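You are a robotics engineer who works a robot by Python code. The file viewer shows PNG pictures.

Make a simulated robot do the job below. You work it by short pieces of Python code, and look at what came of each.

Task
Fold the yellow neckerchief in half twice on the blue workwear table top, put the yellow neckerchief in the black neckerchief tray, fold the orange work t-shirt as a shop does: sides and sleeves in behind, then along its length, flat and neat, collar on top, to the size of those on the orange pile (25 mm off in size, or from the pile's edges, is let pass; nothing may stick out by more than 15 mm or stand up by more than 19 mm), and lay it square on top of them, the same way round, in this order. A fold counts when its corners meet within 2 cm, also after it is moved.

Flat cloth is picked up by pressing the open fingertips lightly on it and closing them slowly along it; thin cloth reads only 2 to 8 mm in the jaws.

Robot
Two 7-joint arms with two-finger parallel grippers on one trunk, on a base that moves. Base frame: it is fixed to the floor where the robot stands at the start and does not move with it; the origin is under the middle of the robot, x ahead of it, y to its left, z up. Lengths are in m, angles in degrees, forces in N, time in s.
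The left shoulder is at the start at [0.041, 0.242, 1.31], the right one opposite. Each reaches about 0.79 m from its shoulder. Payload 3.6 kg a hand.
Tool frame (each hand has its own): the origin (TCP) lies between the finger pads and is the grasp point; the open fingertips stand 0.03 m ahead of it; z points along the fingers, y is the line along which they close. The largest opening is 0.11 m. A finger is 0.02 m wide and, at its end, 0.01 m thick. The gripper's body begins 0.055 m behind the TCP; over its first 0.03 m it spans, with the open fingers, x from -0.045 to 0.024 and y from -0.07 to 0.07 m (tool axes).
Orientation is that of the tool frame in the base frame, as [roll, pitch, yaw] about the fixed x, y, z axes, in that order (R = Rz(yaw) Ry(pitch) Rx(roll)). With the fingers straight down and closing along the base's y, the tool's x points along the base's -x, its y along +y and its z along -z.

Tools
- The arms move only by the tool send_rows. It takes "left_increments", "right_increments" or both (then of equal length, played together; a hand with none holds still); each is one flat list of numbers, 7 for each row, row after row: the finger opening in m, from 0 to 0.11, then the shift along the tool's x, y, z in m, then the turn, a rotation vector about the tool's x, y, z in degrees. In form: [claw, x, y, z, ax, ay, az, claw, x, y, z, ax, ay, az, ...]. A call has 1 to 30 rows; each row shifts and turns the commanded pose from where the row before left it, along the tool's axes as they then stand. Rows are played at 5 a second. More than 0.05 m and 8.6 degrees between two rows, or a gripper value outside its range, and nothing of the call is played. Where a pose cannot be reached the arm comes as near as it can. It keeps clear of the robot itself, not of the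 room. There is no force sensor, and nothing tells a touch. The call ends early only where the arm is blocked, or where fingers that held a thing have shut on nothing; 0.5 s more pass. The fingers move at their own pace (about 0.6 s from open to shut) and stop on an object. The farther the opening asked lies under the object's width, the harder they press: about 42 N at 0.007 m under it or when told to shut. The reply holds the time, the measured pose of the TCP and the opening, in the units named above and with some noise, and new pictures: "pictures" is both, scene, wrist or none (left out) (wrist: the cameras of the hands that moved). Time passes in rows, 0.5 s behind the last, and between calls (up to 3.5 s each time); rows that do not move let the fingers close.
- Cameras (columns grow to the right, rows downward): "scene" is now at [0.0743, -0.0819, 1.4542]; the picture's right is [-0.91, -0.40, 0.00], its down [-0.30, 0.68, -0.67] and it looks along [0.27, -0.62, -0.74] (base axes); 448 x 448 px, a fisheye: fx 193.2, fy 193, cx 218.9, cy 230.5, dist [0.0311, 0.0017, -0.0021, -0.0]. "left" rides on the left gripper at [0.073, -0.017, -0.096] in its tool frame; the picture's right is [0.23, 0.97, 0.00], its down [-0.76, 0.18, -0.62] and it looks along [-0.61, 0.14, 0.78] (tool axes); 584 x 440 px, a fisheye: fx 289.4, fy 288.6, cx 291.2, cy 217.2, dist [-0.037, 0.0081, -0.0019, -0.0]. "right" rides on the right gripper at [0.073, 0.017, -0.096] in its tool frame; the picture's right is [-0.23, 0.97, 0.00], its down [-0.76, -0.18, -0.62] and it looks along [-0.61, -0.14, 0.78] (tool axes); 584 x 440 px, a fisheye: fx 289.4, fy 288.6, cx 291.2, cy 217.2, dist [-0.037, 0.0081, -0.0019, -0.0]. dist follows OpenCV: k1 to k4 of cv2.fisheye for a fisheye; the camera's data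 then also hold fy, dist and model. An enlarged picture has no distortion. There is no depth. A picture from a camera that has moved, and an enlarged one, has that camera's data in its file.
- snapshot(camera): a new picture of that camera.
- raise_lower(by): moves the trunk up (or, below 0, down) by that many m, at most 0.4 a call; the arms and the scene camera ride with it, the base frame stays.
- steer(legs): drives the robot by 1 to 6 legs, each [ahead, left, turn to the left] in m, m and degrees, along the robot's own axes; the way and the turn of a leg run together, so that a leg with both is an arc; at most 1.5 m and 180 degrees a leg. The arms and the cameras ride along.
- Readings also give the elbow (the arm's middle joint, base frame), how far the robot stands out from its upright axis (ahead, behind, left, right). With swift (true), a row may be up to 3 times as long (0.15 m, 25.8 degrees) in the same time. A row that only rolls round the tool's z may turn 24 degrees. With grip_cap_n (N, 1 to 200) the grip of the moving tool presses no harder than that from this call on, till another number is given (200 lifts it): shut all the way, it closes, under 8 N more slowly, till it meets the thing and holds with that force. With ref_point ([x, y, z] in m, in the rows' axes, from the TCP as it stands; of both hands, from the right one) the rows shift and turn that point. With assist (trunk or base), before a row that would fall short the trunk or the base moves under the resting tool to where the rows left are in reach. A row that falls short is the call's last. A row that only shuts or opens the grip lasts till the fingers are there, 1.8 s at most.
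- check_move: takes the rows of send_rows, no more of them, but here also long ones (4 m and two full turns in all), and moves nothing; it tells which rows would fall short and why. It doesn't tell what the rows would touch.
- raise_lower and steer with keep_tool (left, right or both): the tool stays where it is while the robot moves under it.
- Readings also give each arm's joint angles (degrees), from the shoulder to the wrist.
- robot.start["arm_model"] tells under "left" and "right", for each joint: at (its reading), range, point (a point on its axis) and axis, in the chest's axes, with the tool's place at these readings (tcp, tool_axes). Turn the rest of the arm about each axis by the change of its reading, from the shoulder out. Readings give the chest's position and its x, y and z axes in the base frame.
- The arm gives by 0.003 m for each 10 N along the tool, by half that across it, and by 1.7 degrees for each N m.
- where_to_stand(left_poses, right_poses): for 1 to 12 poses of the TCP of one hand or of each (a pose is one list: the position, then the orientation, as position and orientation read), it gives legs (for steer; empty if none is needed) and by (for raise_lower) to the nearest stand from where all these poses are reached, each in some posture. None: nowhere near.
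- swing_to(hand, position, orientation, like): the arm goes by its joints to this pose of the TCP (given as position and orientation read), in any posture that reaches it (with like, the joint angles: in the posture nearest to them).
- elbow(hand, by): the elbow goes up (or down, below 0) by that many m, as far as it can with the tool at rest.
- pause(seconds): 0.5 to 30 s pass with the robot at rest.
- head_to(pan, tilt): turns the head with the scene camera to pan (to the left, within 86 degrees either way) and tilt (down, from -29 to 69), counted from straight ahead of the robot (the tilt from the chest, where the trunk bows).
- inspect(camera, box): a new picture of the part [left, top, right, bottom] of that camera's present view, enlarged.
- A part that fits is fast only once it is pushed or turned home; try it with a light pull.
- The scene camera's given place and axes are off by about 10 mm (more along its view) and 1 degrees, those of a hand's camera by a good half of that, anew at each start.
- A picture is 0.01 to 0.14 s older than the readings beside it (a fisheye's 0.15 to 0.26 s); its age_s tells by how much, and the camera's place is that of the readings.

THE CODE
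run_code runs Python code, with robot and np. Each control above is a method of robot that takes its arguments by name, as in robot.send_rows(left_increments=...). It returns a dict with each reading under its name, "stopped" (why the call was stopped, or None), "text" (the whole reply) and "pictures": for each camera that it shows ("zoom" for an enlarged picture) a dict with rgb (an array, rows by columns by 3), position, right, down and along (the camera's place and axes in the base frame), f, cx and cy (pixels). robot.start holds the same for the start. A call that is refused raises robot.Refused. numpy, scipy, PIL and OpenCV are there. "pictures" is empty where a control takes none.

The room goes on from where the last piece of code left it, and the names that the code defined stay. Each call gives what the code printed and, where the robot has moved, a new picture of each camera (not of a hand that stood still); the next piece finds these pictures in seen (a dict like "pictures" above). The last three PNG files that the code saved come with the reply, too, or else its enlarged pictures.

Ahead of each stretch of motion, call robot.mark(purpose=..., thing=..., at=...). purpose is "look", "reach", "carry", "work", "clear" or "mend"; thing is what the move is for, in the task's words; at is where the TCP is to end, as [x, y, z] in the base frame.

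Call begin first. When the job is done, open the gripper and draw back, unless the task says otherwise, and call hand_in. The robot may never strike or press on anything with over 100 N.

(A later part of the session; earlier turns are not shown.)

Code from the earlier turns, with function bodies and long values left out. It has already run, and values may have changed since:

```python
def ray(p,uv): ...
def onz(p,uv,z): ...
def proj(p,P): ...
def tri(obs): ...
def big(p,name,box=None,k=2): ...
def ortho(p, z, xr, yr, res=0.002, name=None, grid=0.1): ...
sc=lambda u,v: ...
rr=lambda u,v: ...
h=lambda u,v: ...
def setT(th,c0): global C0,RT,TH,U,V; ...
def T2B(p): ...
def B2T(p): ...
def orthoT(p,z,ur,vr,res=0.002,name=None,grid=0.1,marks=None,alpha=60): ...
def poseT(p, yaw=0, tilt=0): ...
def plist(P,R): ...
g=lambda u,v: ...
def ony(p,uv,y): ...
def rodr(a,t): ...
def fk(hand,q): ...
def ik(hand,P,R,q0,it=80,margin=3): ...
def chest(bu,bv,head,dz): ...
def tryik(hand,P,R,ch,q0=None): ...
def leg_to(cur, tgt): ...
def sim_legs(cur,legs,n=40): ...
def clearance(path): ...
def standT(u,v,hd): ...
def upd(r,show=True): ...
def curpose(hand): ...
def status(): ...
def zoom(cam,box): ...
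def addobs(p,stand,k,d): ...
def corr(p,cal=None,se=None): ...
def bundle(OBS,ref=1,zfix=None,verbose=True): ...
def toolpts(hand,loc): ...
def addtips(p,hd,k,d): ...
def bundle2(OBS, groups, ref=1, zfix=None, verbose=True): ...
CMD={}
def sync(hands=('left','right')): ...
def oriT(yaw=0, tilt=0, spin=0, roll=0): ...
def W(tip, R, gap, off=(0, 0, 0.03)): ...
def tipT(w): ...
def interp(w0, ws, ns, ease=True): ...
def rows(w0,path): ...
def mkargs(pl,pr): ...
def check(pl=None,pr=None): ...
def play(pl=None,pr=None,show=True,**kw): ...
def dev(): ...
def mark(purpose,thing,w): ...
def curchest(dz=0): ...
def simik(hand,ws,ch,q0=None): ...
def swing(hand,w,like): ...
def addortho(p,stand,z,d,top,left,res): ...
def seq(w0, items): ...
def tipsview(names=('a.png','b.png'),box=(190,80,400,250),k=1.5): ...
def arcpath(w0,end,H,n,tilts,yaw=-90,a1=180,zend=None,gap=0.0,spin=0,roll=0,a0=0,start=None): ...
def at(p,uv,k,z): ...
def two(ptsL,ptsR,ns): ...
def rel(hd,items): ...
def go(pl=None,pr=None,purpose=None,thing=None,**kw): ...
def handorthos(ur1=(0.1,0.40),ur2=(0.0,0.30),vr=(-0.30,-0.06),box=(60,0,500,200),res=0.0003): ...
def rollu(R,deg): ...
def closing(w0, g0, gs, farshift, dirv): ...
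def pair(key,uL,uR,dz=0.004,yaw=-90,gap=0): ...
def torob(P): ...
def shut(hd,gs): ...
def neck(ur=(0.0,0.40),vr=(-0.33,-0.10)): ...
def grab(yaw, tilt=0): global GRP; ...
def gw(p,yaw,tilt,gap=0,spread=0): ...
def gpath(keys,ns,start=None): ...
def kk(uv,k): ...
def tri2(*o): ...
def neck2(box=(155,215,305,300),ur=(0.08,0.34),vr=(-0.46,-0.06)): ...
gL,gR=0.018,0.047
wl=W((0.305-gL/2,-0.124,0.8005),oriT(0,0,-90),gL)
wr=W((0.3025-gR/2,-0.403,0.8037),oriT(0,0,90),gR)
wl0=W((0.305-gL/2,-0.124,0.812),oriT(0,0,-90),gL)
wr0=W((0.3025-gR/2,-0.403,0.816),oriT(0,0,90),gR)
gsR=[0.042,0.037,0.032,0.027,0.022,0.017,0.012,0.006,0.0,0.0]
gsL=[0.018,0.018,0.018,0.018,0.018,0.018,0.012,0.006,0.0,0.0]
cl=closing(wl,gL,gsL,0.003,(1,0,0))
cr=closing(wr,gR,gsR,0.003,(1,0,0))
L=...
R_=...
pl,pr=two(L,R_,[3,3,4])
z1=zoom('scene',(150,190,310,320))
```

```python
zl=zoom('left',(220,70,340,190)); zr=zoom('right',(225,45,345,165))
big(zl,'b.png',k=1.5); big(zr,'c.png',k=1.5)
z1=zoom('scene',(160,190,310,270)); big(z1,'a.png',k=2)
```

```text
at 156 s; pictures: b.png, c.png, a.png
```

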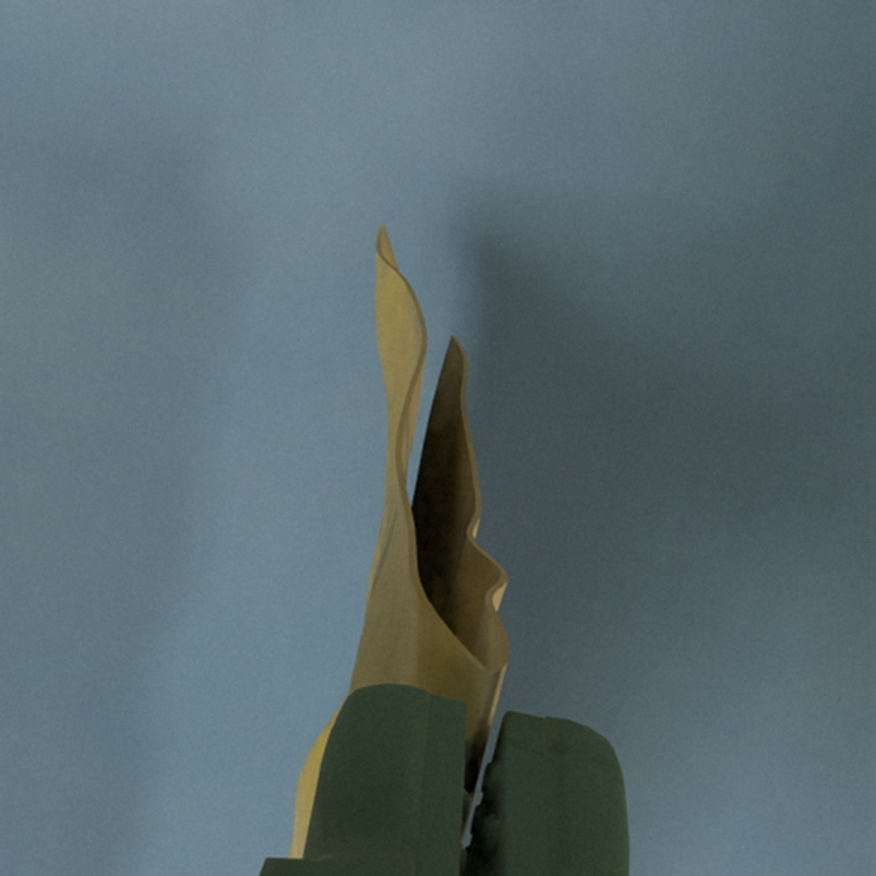

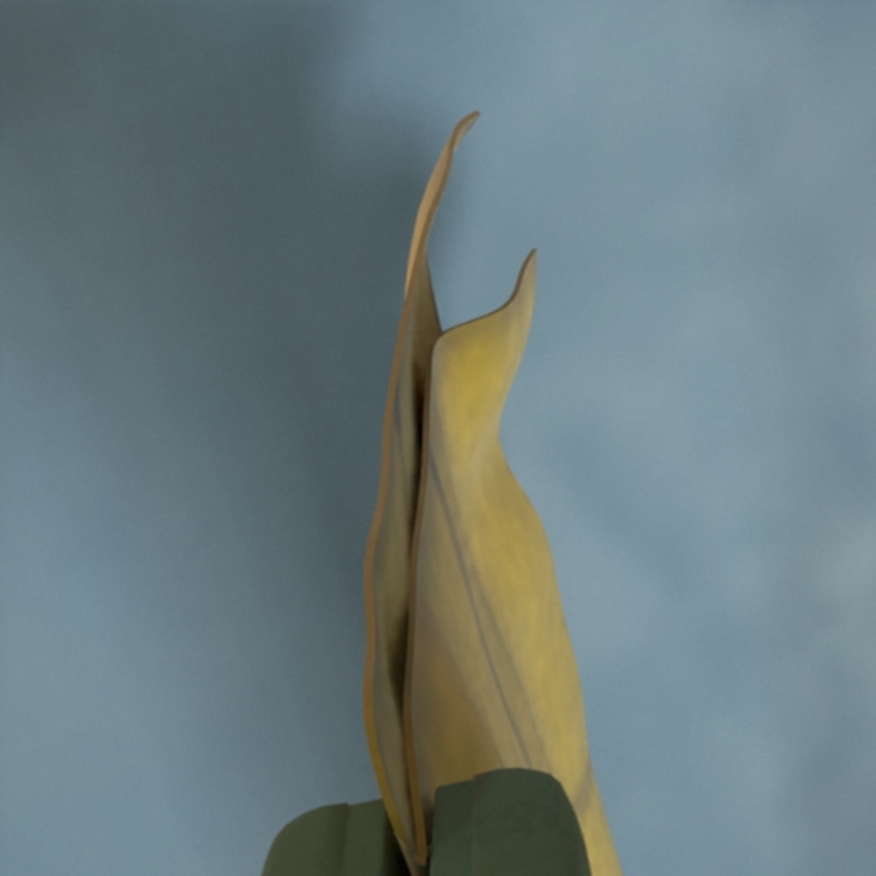

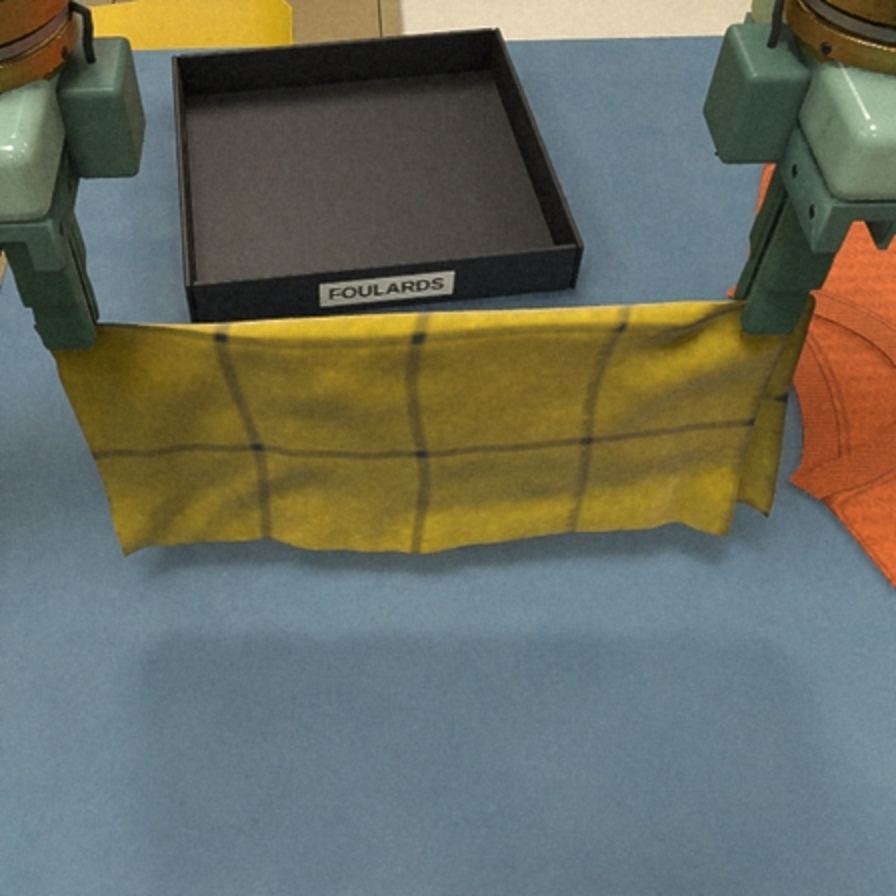

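```python
print('R front',tri2((z1,(728,535),2),(zr,(534,250),1.5)))
print('R back',tri2((z1,(769,517),2),(zr,(478,112),1.5)))
print('L front',tri2((z1,(125,555),2),(zl,(382,226),1.5)))
for z_ in (0.825,0.83,0.835,0.84,0.845): print(z_, at(zl,(453,337),1.5,z_).round(4))
```

```text
R front (array([ 0.2241, -0.4245,  0.8453]), array([0.0005, 0.0005]))
R back (array([ 0.2277, -0.4433,  0.8557]), array([0.0005, 0.0005]))
L front (array([ 0.2235, -0.1134,  0.8363]), array([0.0013, 0.0013]))
0.825 [ 0.2368 -0.1289  0.825 ]
0.83 [ 0.2366 -0.1274  0.83  ]
0.835 [ 0.2364 -0.1259  0.835 ]
0.84 [ 0.2362 -0.1243  0.84  ]
0.845 [ 0.236  -0.1228  0.845 ]
at 156 s; pictures: none, as the robot has not moved
```

```python
keys=[(0.17,0.982,0),(0.135,0.962,0),(0.165,0.928,0),(0.225,0.878,-5),(0.272,0.835,-12),(0.296,0.810,-18)]
L=[W((u,-0.117,z_),oriT(0,t,-90),0) for u,z_,t in keys]
R_=[W((u,-0.404,z_+0.004),oriT(0,t,90),0) for u,z_,t in keys]
pl,pr=two(L,R_,[3,3,3,4,4,4])
r=go(pl,pr,'mend','yellow neckerchief')
neck2()
```

```text
NOTE ["left joints allow a turn about the tool's z of: [170.0, -190.0]", "right joints allow a turn about the tool's z of: [200.0, -160.0]"]
t 160.6 base T [-0.236 -0.231] -0.7 chest z 1.1908
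left tcp [ 0.3052 -0.1177  0.8392] tip [ 0.2963 -0.1179  0.8106] z [-0.3  -0.   -0.95] y [ 0.95  0.   -0.3 ] gap 0.0017 q [  71   11  -68   52  113 -124   -8] elb [0.12 0.04 1.06]
right tcp [ 0.3061 -0.4035  0.8432] tip [ 0.297  -0.4035  0.8146] z [-0.3  -0.   -0.95] y [-0.95  0.    0.3 ] gap 0.0021 q [  72   16  -70   54  116 -124  -13] elb [ 0.11 -0.54  1.06]
 dev left [ 0.3 -0.9  0.6] [-0.2 -0.6  0.2]
 dev right [1.  0.5 0.6] [-0.1 -0.3 -0.1]
at 161 s; pictures: scene, right, left, c.png
```

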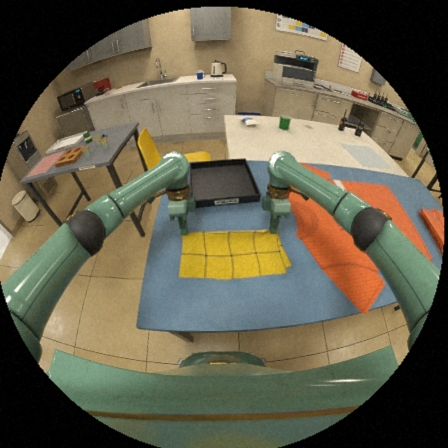

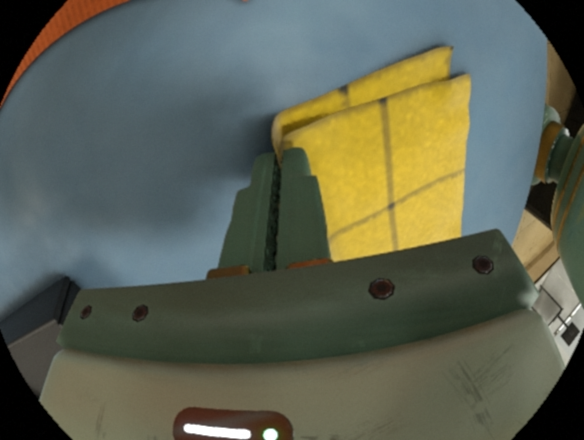

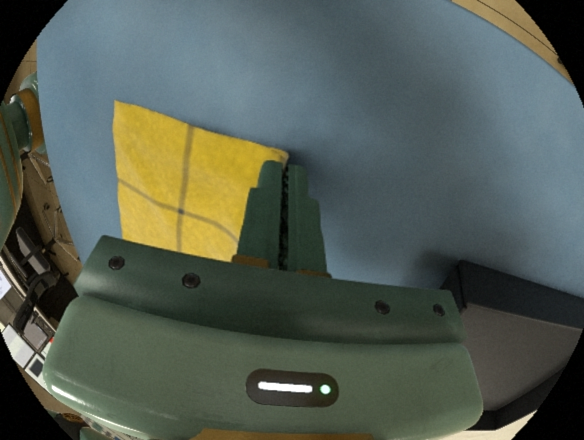

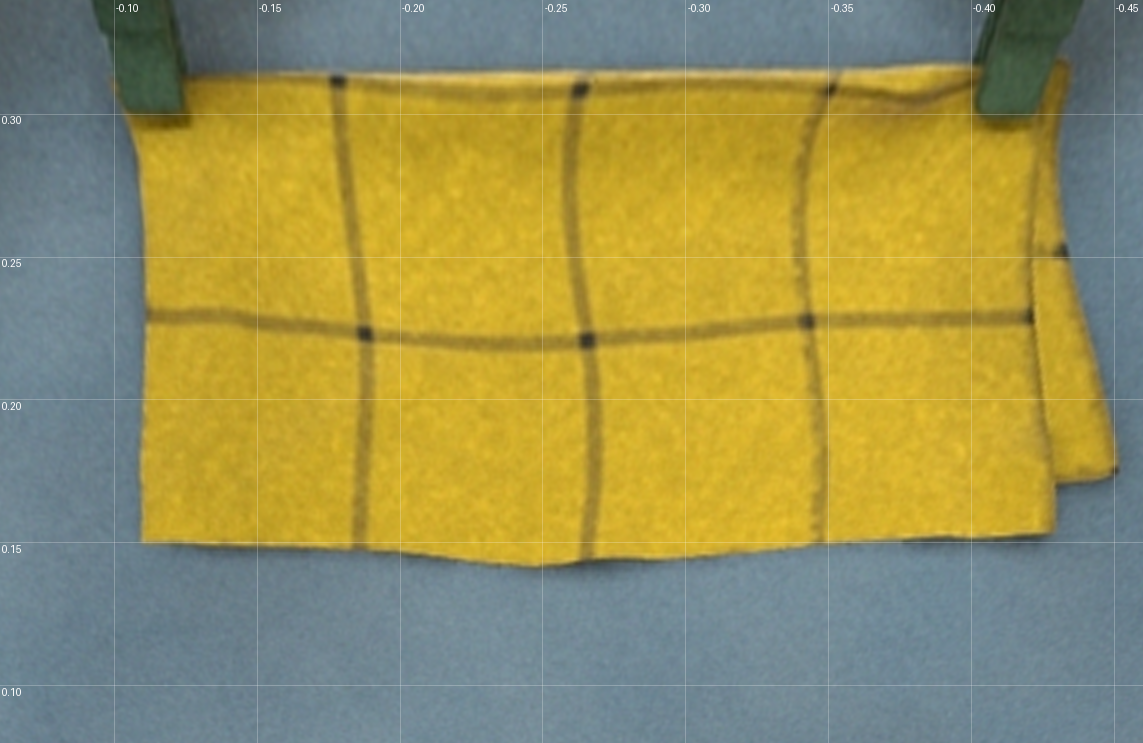

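```python
L=[W((0.296,-0.117,0.806),oriT(0,-16,-90),0.016), W((0.285,-0.117,0.845),oriT(0,-8,-90),0.03), W((0.21,-0.114,0.85),oriT(0,0,-90),0.026), W((0.172,-0.113,0.822),oriT(0,0,-90),0.024)]
R_=[W((0.296,-0.404,0.810),oriT(0,-16,90),0.016), W((0.285,-0.404,0.85),oriT(0,-8,80),0.03), W((0.20,-0.406,0.855),oriT(0,0,30),0.026), W((0.158,-0.406,0.826),oriT(0,0,0),0.024)]
pl,pr=two(L,R_,[2,3,8,6])
r=go(pl,pr,'mend','yellow neckerchief')
neck2()
tipsview()
```

```text
NOTE ["left joints allow a turn about the tool's z of: [200.0, -150.0]", "right joints allow a turn about the tool's z of: [70.0, -280.0]"]
t 165.0 base T [-0.2359 -0.2311] -0.7 chest z 1.1907
left tcp [ 0.1719 -0.1133  0.8522] tip [ 0.1721 -0.1134  0.8222] z [ 0.01 -0.   -1.  ] y [1.   0.   0.01] gap 0.0244 q [  62   33  -74  112   99 -117   23] elb [0.07 0.16 1.03]
right tcp [ 0.1585 -0.4061  0.8555] tip [ 0.1585 -0.4061  0.8255] z [ 0.  0. -1.] y [0. 1. 0.] gap 0.0244 q [  69   44  -83  117   99 -106  105] elb [ 0.04 -0.67  1.07]
 dev left [ 0.1 -0.4  0.2] [-0.2 -0.4  0.2]
 dev right [ 0.5 -0.1 -0.5] [ 0.  -0.  -0.2]
at 165 s; pictures: scene, right, left, c.png, a.png, b.png
```

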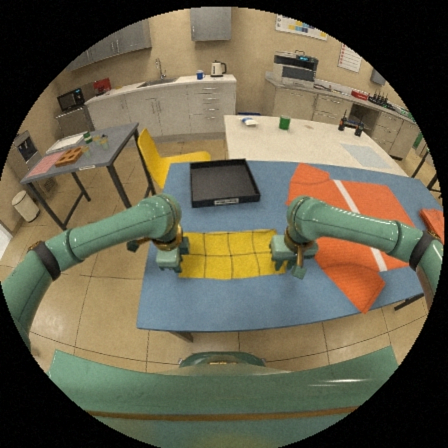

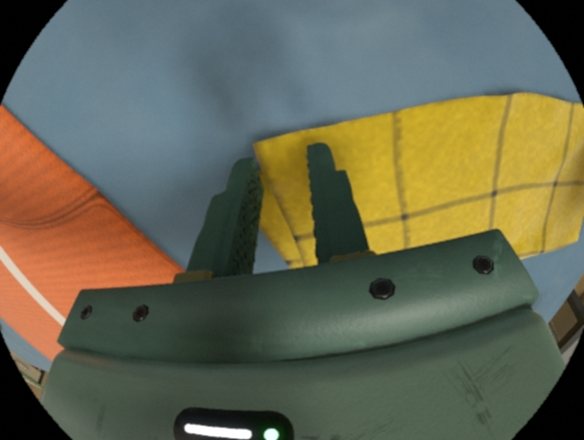

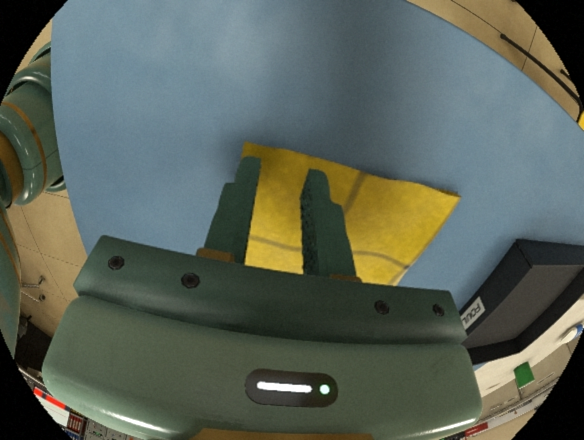

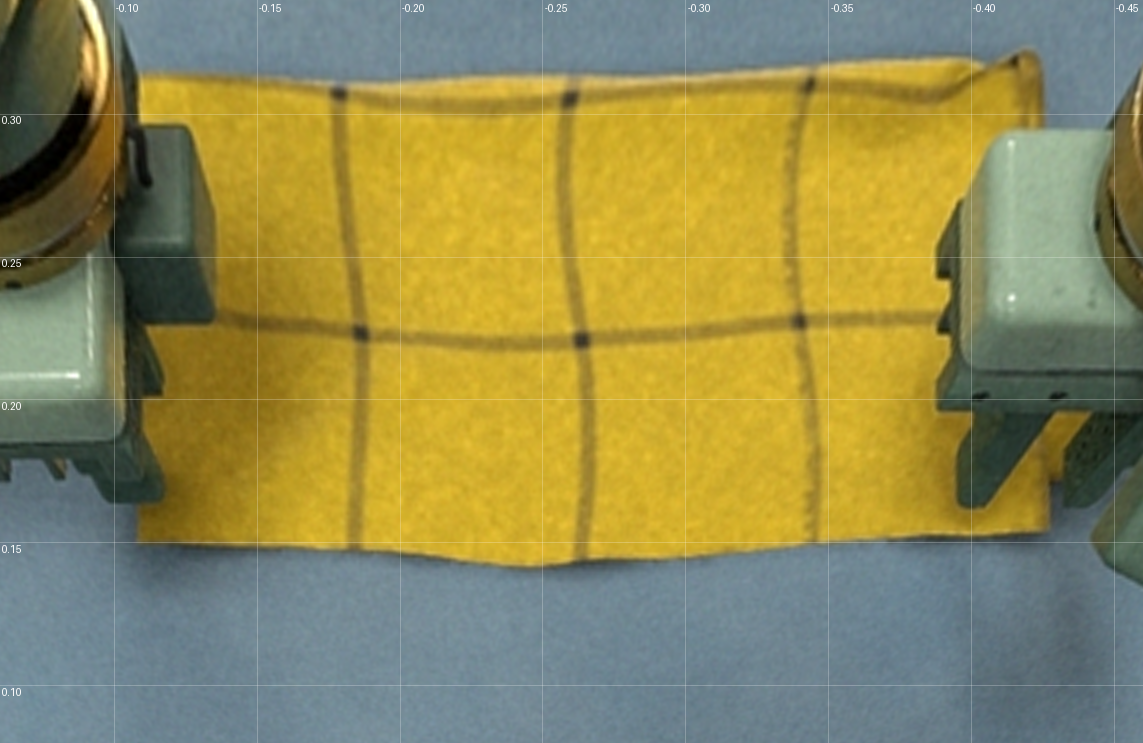

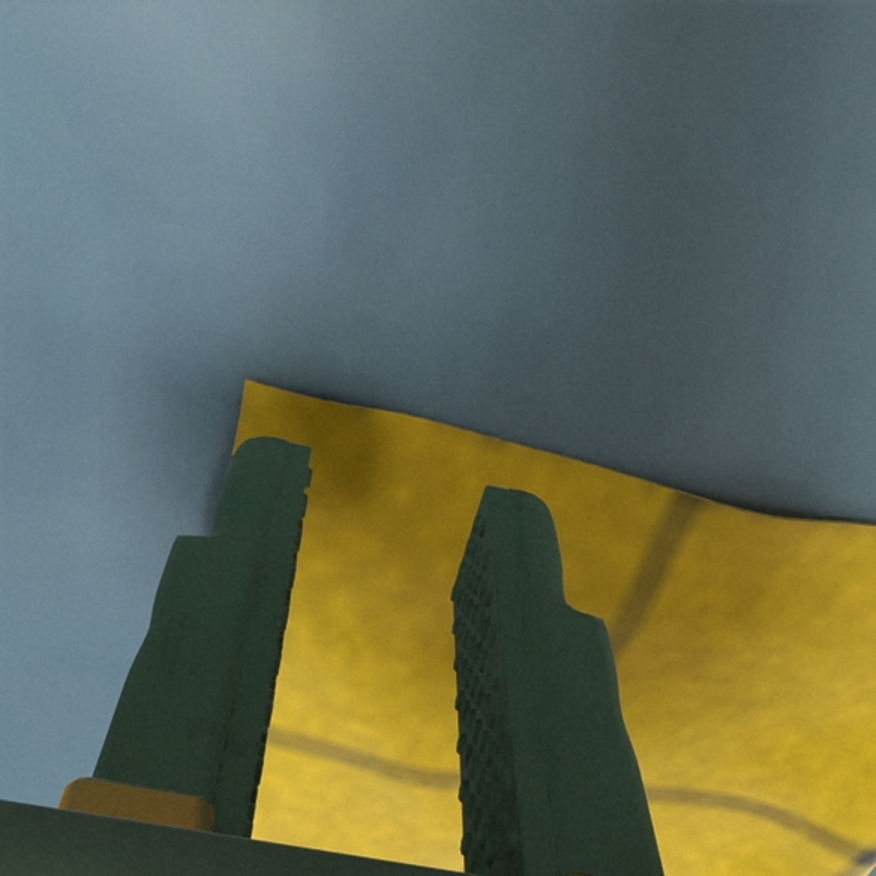

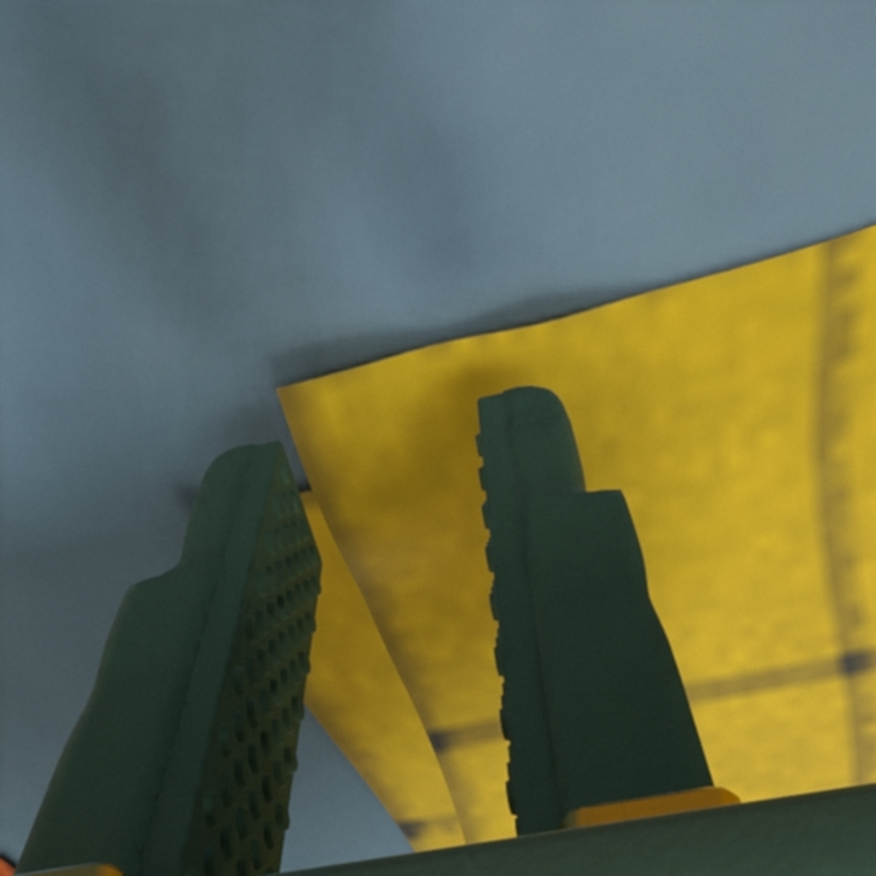

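```python
zl=zoom('left',(190,80,400,250)); zr=zoom('right',(190,80,400,250))
for z_ in (0.797,0.801):
    print(z_,'L corner',at(zl,(246,379),1.5,z_).round(4),'L edge',at(zl,(700,497),1.5,z_).round(4),at(zl,(450,425),1.5,z_).round(4))
    print('   R corner',at(zr,(277,388),1.5,z_).round(4),'R edge',at(zr,(550,318),1.5,z_).round(4),'R bottom edge',at(zr,(305,491),1.5,z_).round(4))
from PIL import Image
Image.new('RGB',(8,8)).save('a.png')
```

```text
0.797 L corner [ 0.1471 -0.1081  0.797 ] L edge [ 0.2267 -0.1107  0.797 ] [ 0.181 -0.108  0.797]
   R corner [ 0.1519 -0.4236  0.797 ] R edge [ 0.1506 -0.3815  0.797 ] R bottom edge [ 0.1698 -0.4246  0.797 ]
0.801 L corner [ 0.1474 -0.1062  0.801 ] L edge [ 0.225  -0.1088  0.801 ] [ 0.1804 -0.1061  0.801 ]
   R corner [ 0.1504 -0.4226  0.801 ] R edge [ 0.1491 -0.3817  0.801 ] R bottom edge [ 0.1677 -0.4236  0.801 ]
at 165 s; pictures: a.png
```

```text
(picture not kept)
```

```python
g0=0.024
wl=W((0.171,-0.113,0.793),oriT(0,0,-90),g0); wr=W((0.153,-0.401,0.797),oriT(0,0,0),g0)
wl0=W((0.171,-0.113,0.803),oriT(0,0,-90),g0); wr0=W((0.153,-0.401,0.807),oriT(0,0,0),g0)
pl,pr=two([wl0,wl],[wr0,wr],[2,3])
gs=[0.024,0.018,0.012,0.006,0,0]
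r=go(pl+closing(wl,g0,gs,0.002,(1,0,0)),pr+closing(wr,g0,gs,0.002,(0,1,0)),'mend','yellow neckerchief')
neck2()
tipsview()
```

```text
NOTE ["left joints allow a turn about the tool's z of: [190.0, -150.0]", "right joints allow a turn about the tool's z of: [60.0, -270.0]"]
t 167.3 base T [-0.2359 -0.2311] -0.7 chest z 1.1907
left tcp [ 0.1793 -0.1133  0.8279] tip [ 0.1794 -0.1134  0.7979] z [ 0.01 -0.   -1.  ] y [ 1.   -0.    0.01] gap 0.0013 q [  59   32  -74  108   94 -114   18] elb [0.06 0.15 1.02]
right tcp [ 0.154  -0.3922  0.8304] tip [ 0.1541 -0.3922  0.8004] z [ 0. -0. -1.] y [ 0.  1. -0.] gap 0.0 q [  66   41  -84  115   94 -104  105] elb [ 0.04 -0.66  1.06]
 dev left [-0.6 -0.4  4.9] [-0.1 -0.3 -0.2]
 dev right [ 1.1 -0.2  3.4] [-0.  -0.2 -0. ]
at 167 s; pictures: scene, right, left, c.png, a.png, b.png
```

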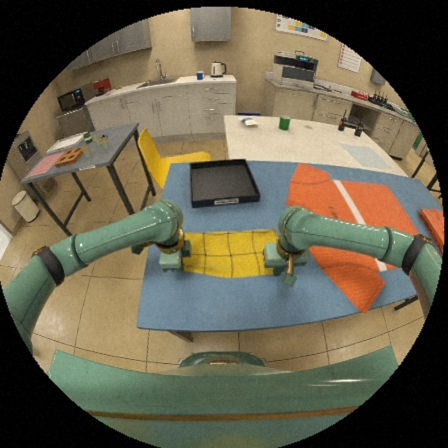

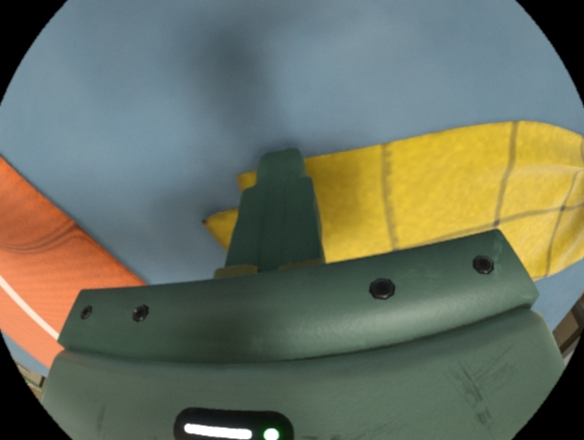

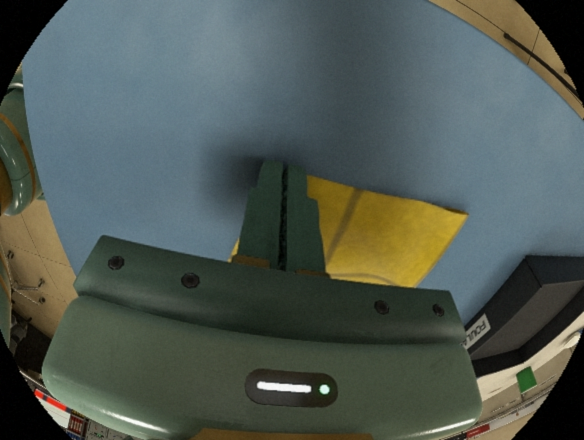

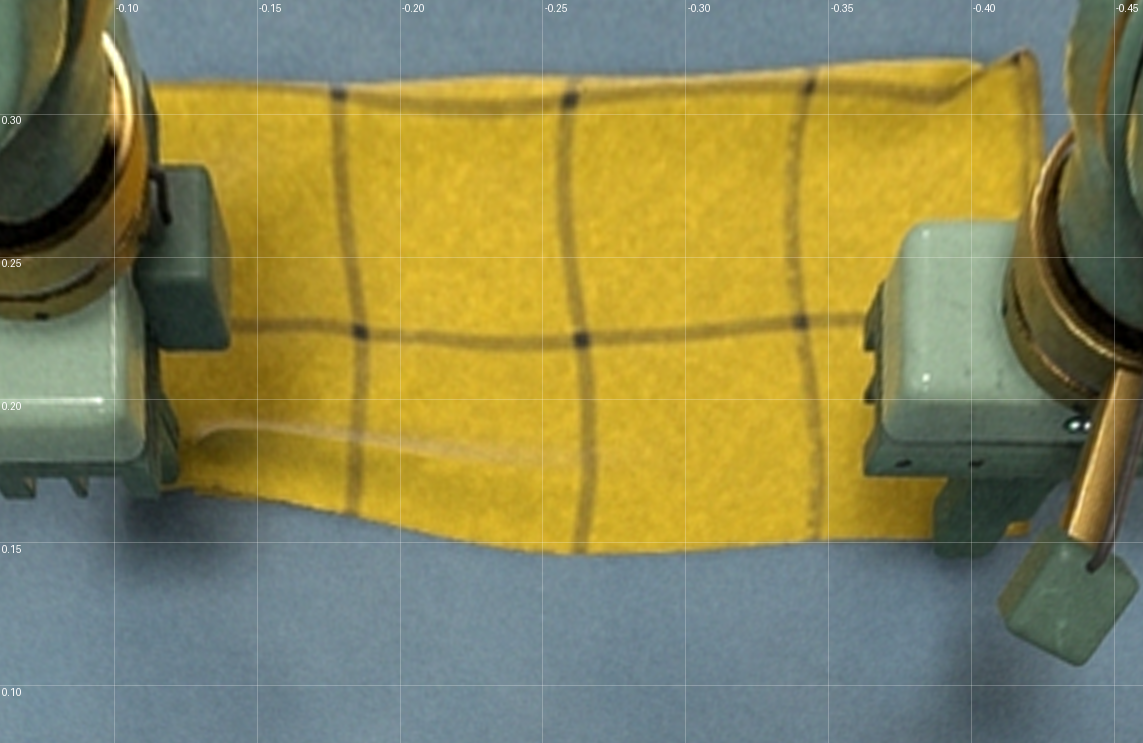

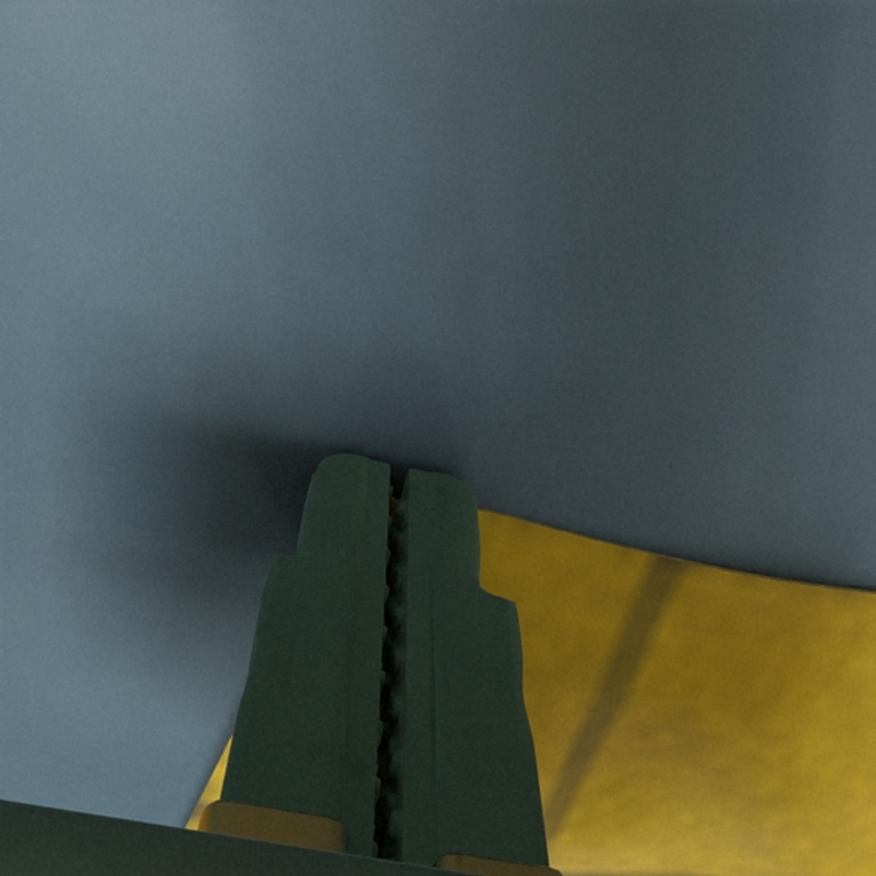

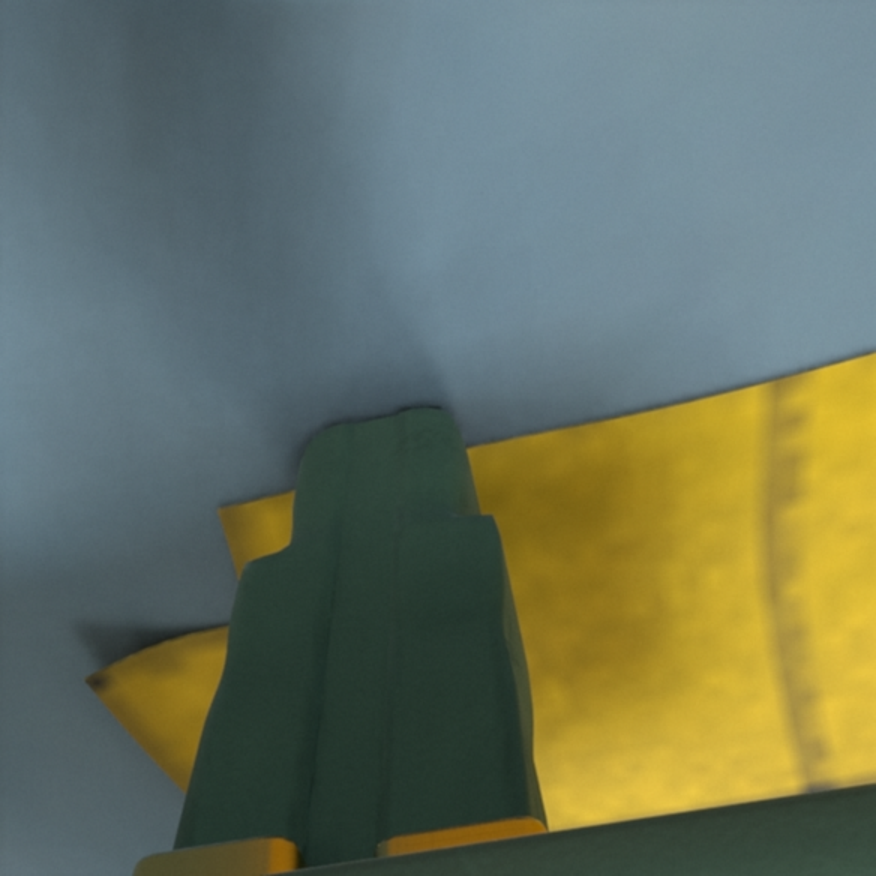

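```python
pr=interp(CMD['right'],[W((0.153,-0.393,0.812),oriT(0,0,0),0.004),W((0.157,-0.395,0.818),oriT(0,0,0),0.036)],[2,3])
r=go(None,pr,'mend','yellow neckerchief')
zr=zoom('right',(190,80,400,250)); big(zr,'b.png',k=1.5)
```

```text
NOTE ["right joints allow a turn about the tool's z of: [60.0, -280.0]"]
t 169.1 base T [-0.2359 -0.2311] -0.7 chest z 1.1906
left tcp [ 0.1798 -0.1133  0.8279] tip [ 0.18   -0.1134  0.7979] z [ 0.01 -0.   -1.  ] y [ 1.   -0.    0.01] gap 0.0013 q [  59   32  -74  108   94 -114   18] elb [0.06 0.15 1.02]
right tcp [ 0.1581 -0.3944  0.8471] tip [ 0.1583 -0.3944  0.8171] z [ 0. -0. -1.] y [ 0.  1. -0.] gap 0.036 q [  69   42  -84  116   97 -105  106] elb [ 0.05 -0.66  1.07]
 dev left [-0.  -0.4  4.9] [-0.2 -0.3 -0.2]
 dev right [ 1.3  0.6 -0.9] [-0.  -0.2 -0. ]
at 169 s; pictures: scene, right, b.png
```

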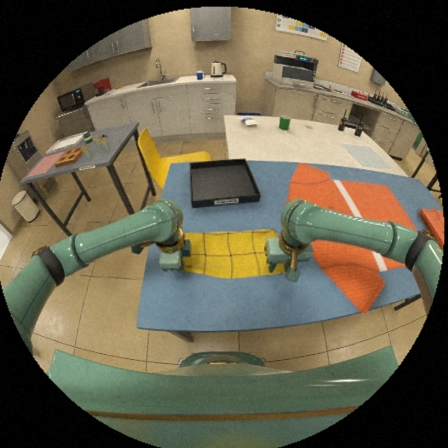

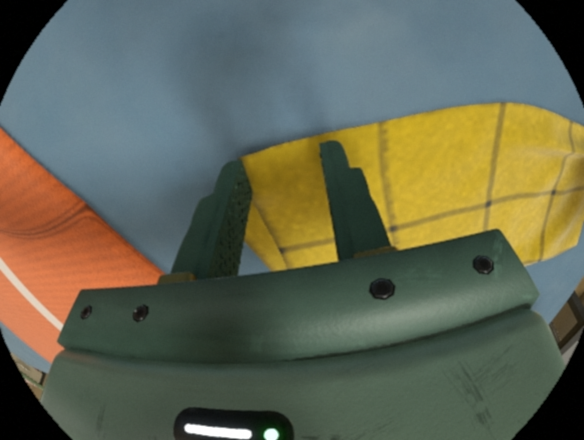

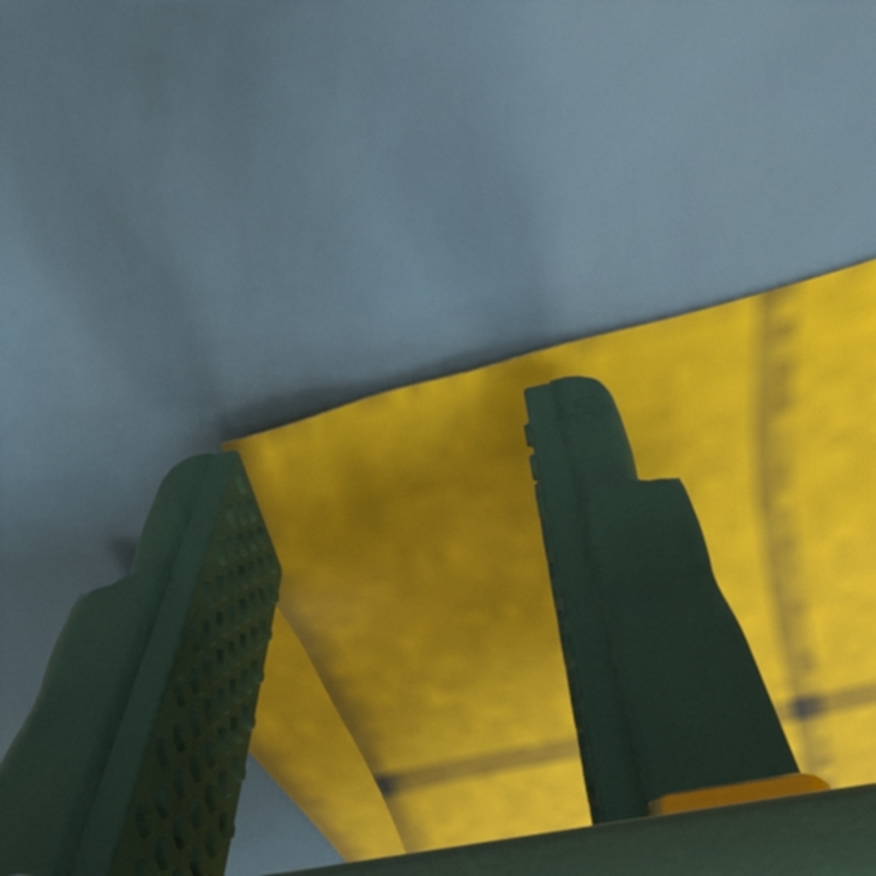

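```python
c=at(zr,(222,442),1.5,0.799); e=at(zr,(560,343),1.5,0.799); print(c.round(4),e.round(4))
g0=0.036
vo=c[1]+0.011
wr=W((0.1625,vo+g0/2,0.7968),oriT(0,6,0),g0); wr0=W((0.1625,vo+g0/2,0.807),oriT(0,6,0),g0)
pr=interp(CMD['right'],[wr0,wr],[2,3])
gs=[0.036,0.032,0.027,0.022,0.017,0.012,0.006,0,0]
r=go(None,pr+closing(wr,g0,gs,0.004,(0,1,0)),'mend','yellow neckerchief')
zr=zoom('right',(190,80,400,250)); big(zr,'b.png',k=1.5); neck2()
```

```text
[ 0.1538 -0.4196  0.799 ] [ 0.1499 -0.3693  0.799 ]
NOTE ["right joints allow a turn about the tool's z of: [60.0, -280.0]"]
t 172.0 base T [-0.2359 -0.2311] -0.7 chest z 1.1908
left tcp [ 0.1796 -0.1134  0.8279] tip [ 0.1799 -0.1135  0.7979] z [ 0.01 -0.   -1.  ] y [ 1.   -0.    0.01] gap 0.0013 q [  59   32  -74  108   94 -114   18] elb [0.06 0.15 1.02]
right tcp [ 0.1612 -0.377   0.8316] tip [ 0.1645 -0.3768  0.8018] z [ 0.11  0.01 -0.99] y [-0.    1.    0.01] gap 0.0017 q [  66   40  -85  117   86 -103  108] elb [ 0.05 -0.65  1.05]
 dev left [-0.1 -0.5  4.9] [-0.2 -0.4 -0.2]
 dev right [2.  0.8 5. ] [ 0.3 -0.3  0. ]
at 172 s; pictures: scene, right, b.png, c.png
```

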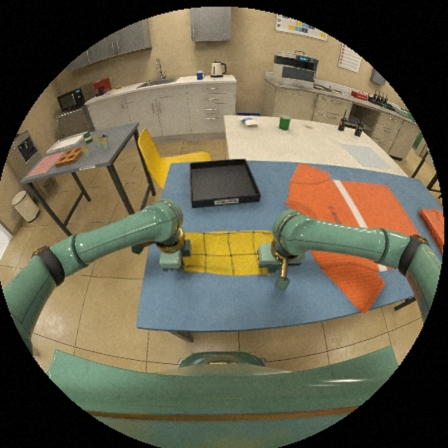

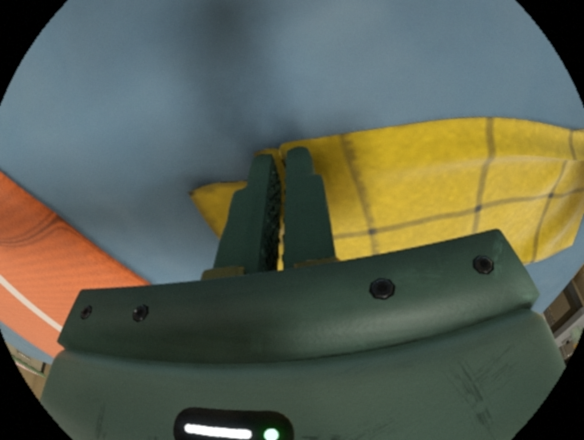

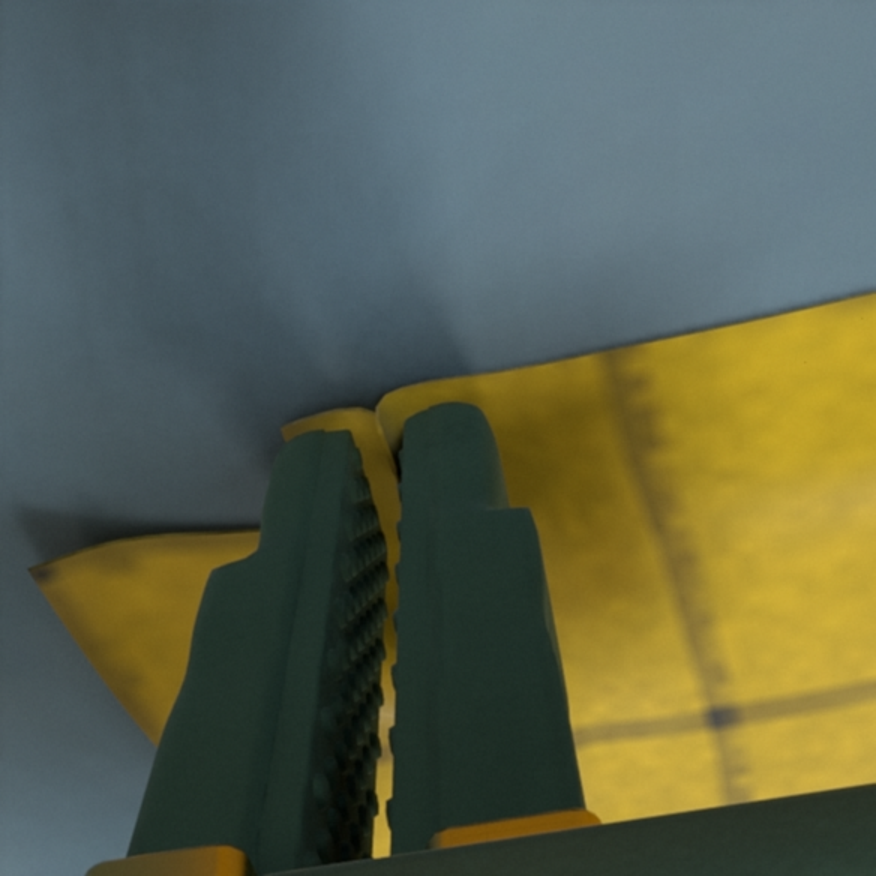

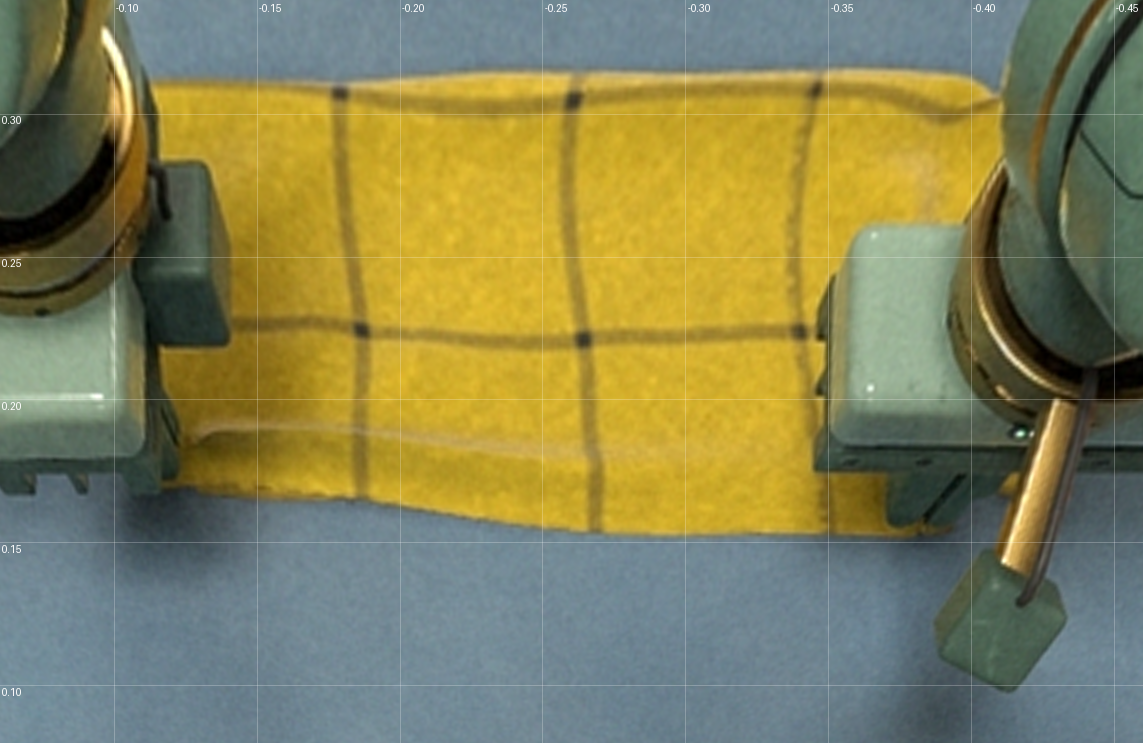

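```python
L=[W((0.186,-0.115,0.825),oriT(0,0,-90),0), W((0.215,-0.122,0.87),oriT(0,0,-90),0)]
R_=[W((0.170,-0.378,0.829),oriT(0,6,0),0), W((0.20,-0.384,0.874),oriT(0,6,0),0)]
pl,pr=two(L,R_,[3,4])
r=go(pl,pr,'mend','yellow neckerchief')
neck2()
tipsview(box=(150,20,450,280))
```

```text
NOTE ["left joints allow a turn about the tool's z of: [210.0, -160.0]", "right joints allow a turn about the tool's z of: [60.0, -290.0]"]
t 173.9 base T [-0.2359 -0.2311] -0.7 chest z 1.1912
left tcp [ 0.2155 -0.1227  0.9002] tip [ 0.2156 -0.1226  0.8702] z [ 0.01  0.   -1.  ] y [ 1.   -0.    0.01] gap 0.0013 q [  70   30  -73  105  108 -122   23] elb [0.09 0.14 1.06]
right tcp [ 0.1987 -0.383   0.9031] tip [ 0.2019 -0.383   0.8733] z [ 0.1   0.   -0.99] y [-0.  1.  0.] gap 0.0017 q [  76   40  -82  115  101 -109  108] elb [ 0.07 -0.65  1.1 ]
 dev left [ 0.6 -0.6  0.2] [ 0.2 -0.3 -0.1]
 dev right [ 1.9  1.  -0.7] [ 0.1 -0.   0. ]
at 174 s; pictures: scene, right, left, c.png, a.png, b.png
```

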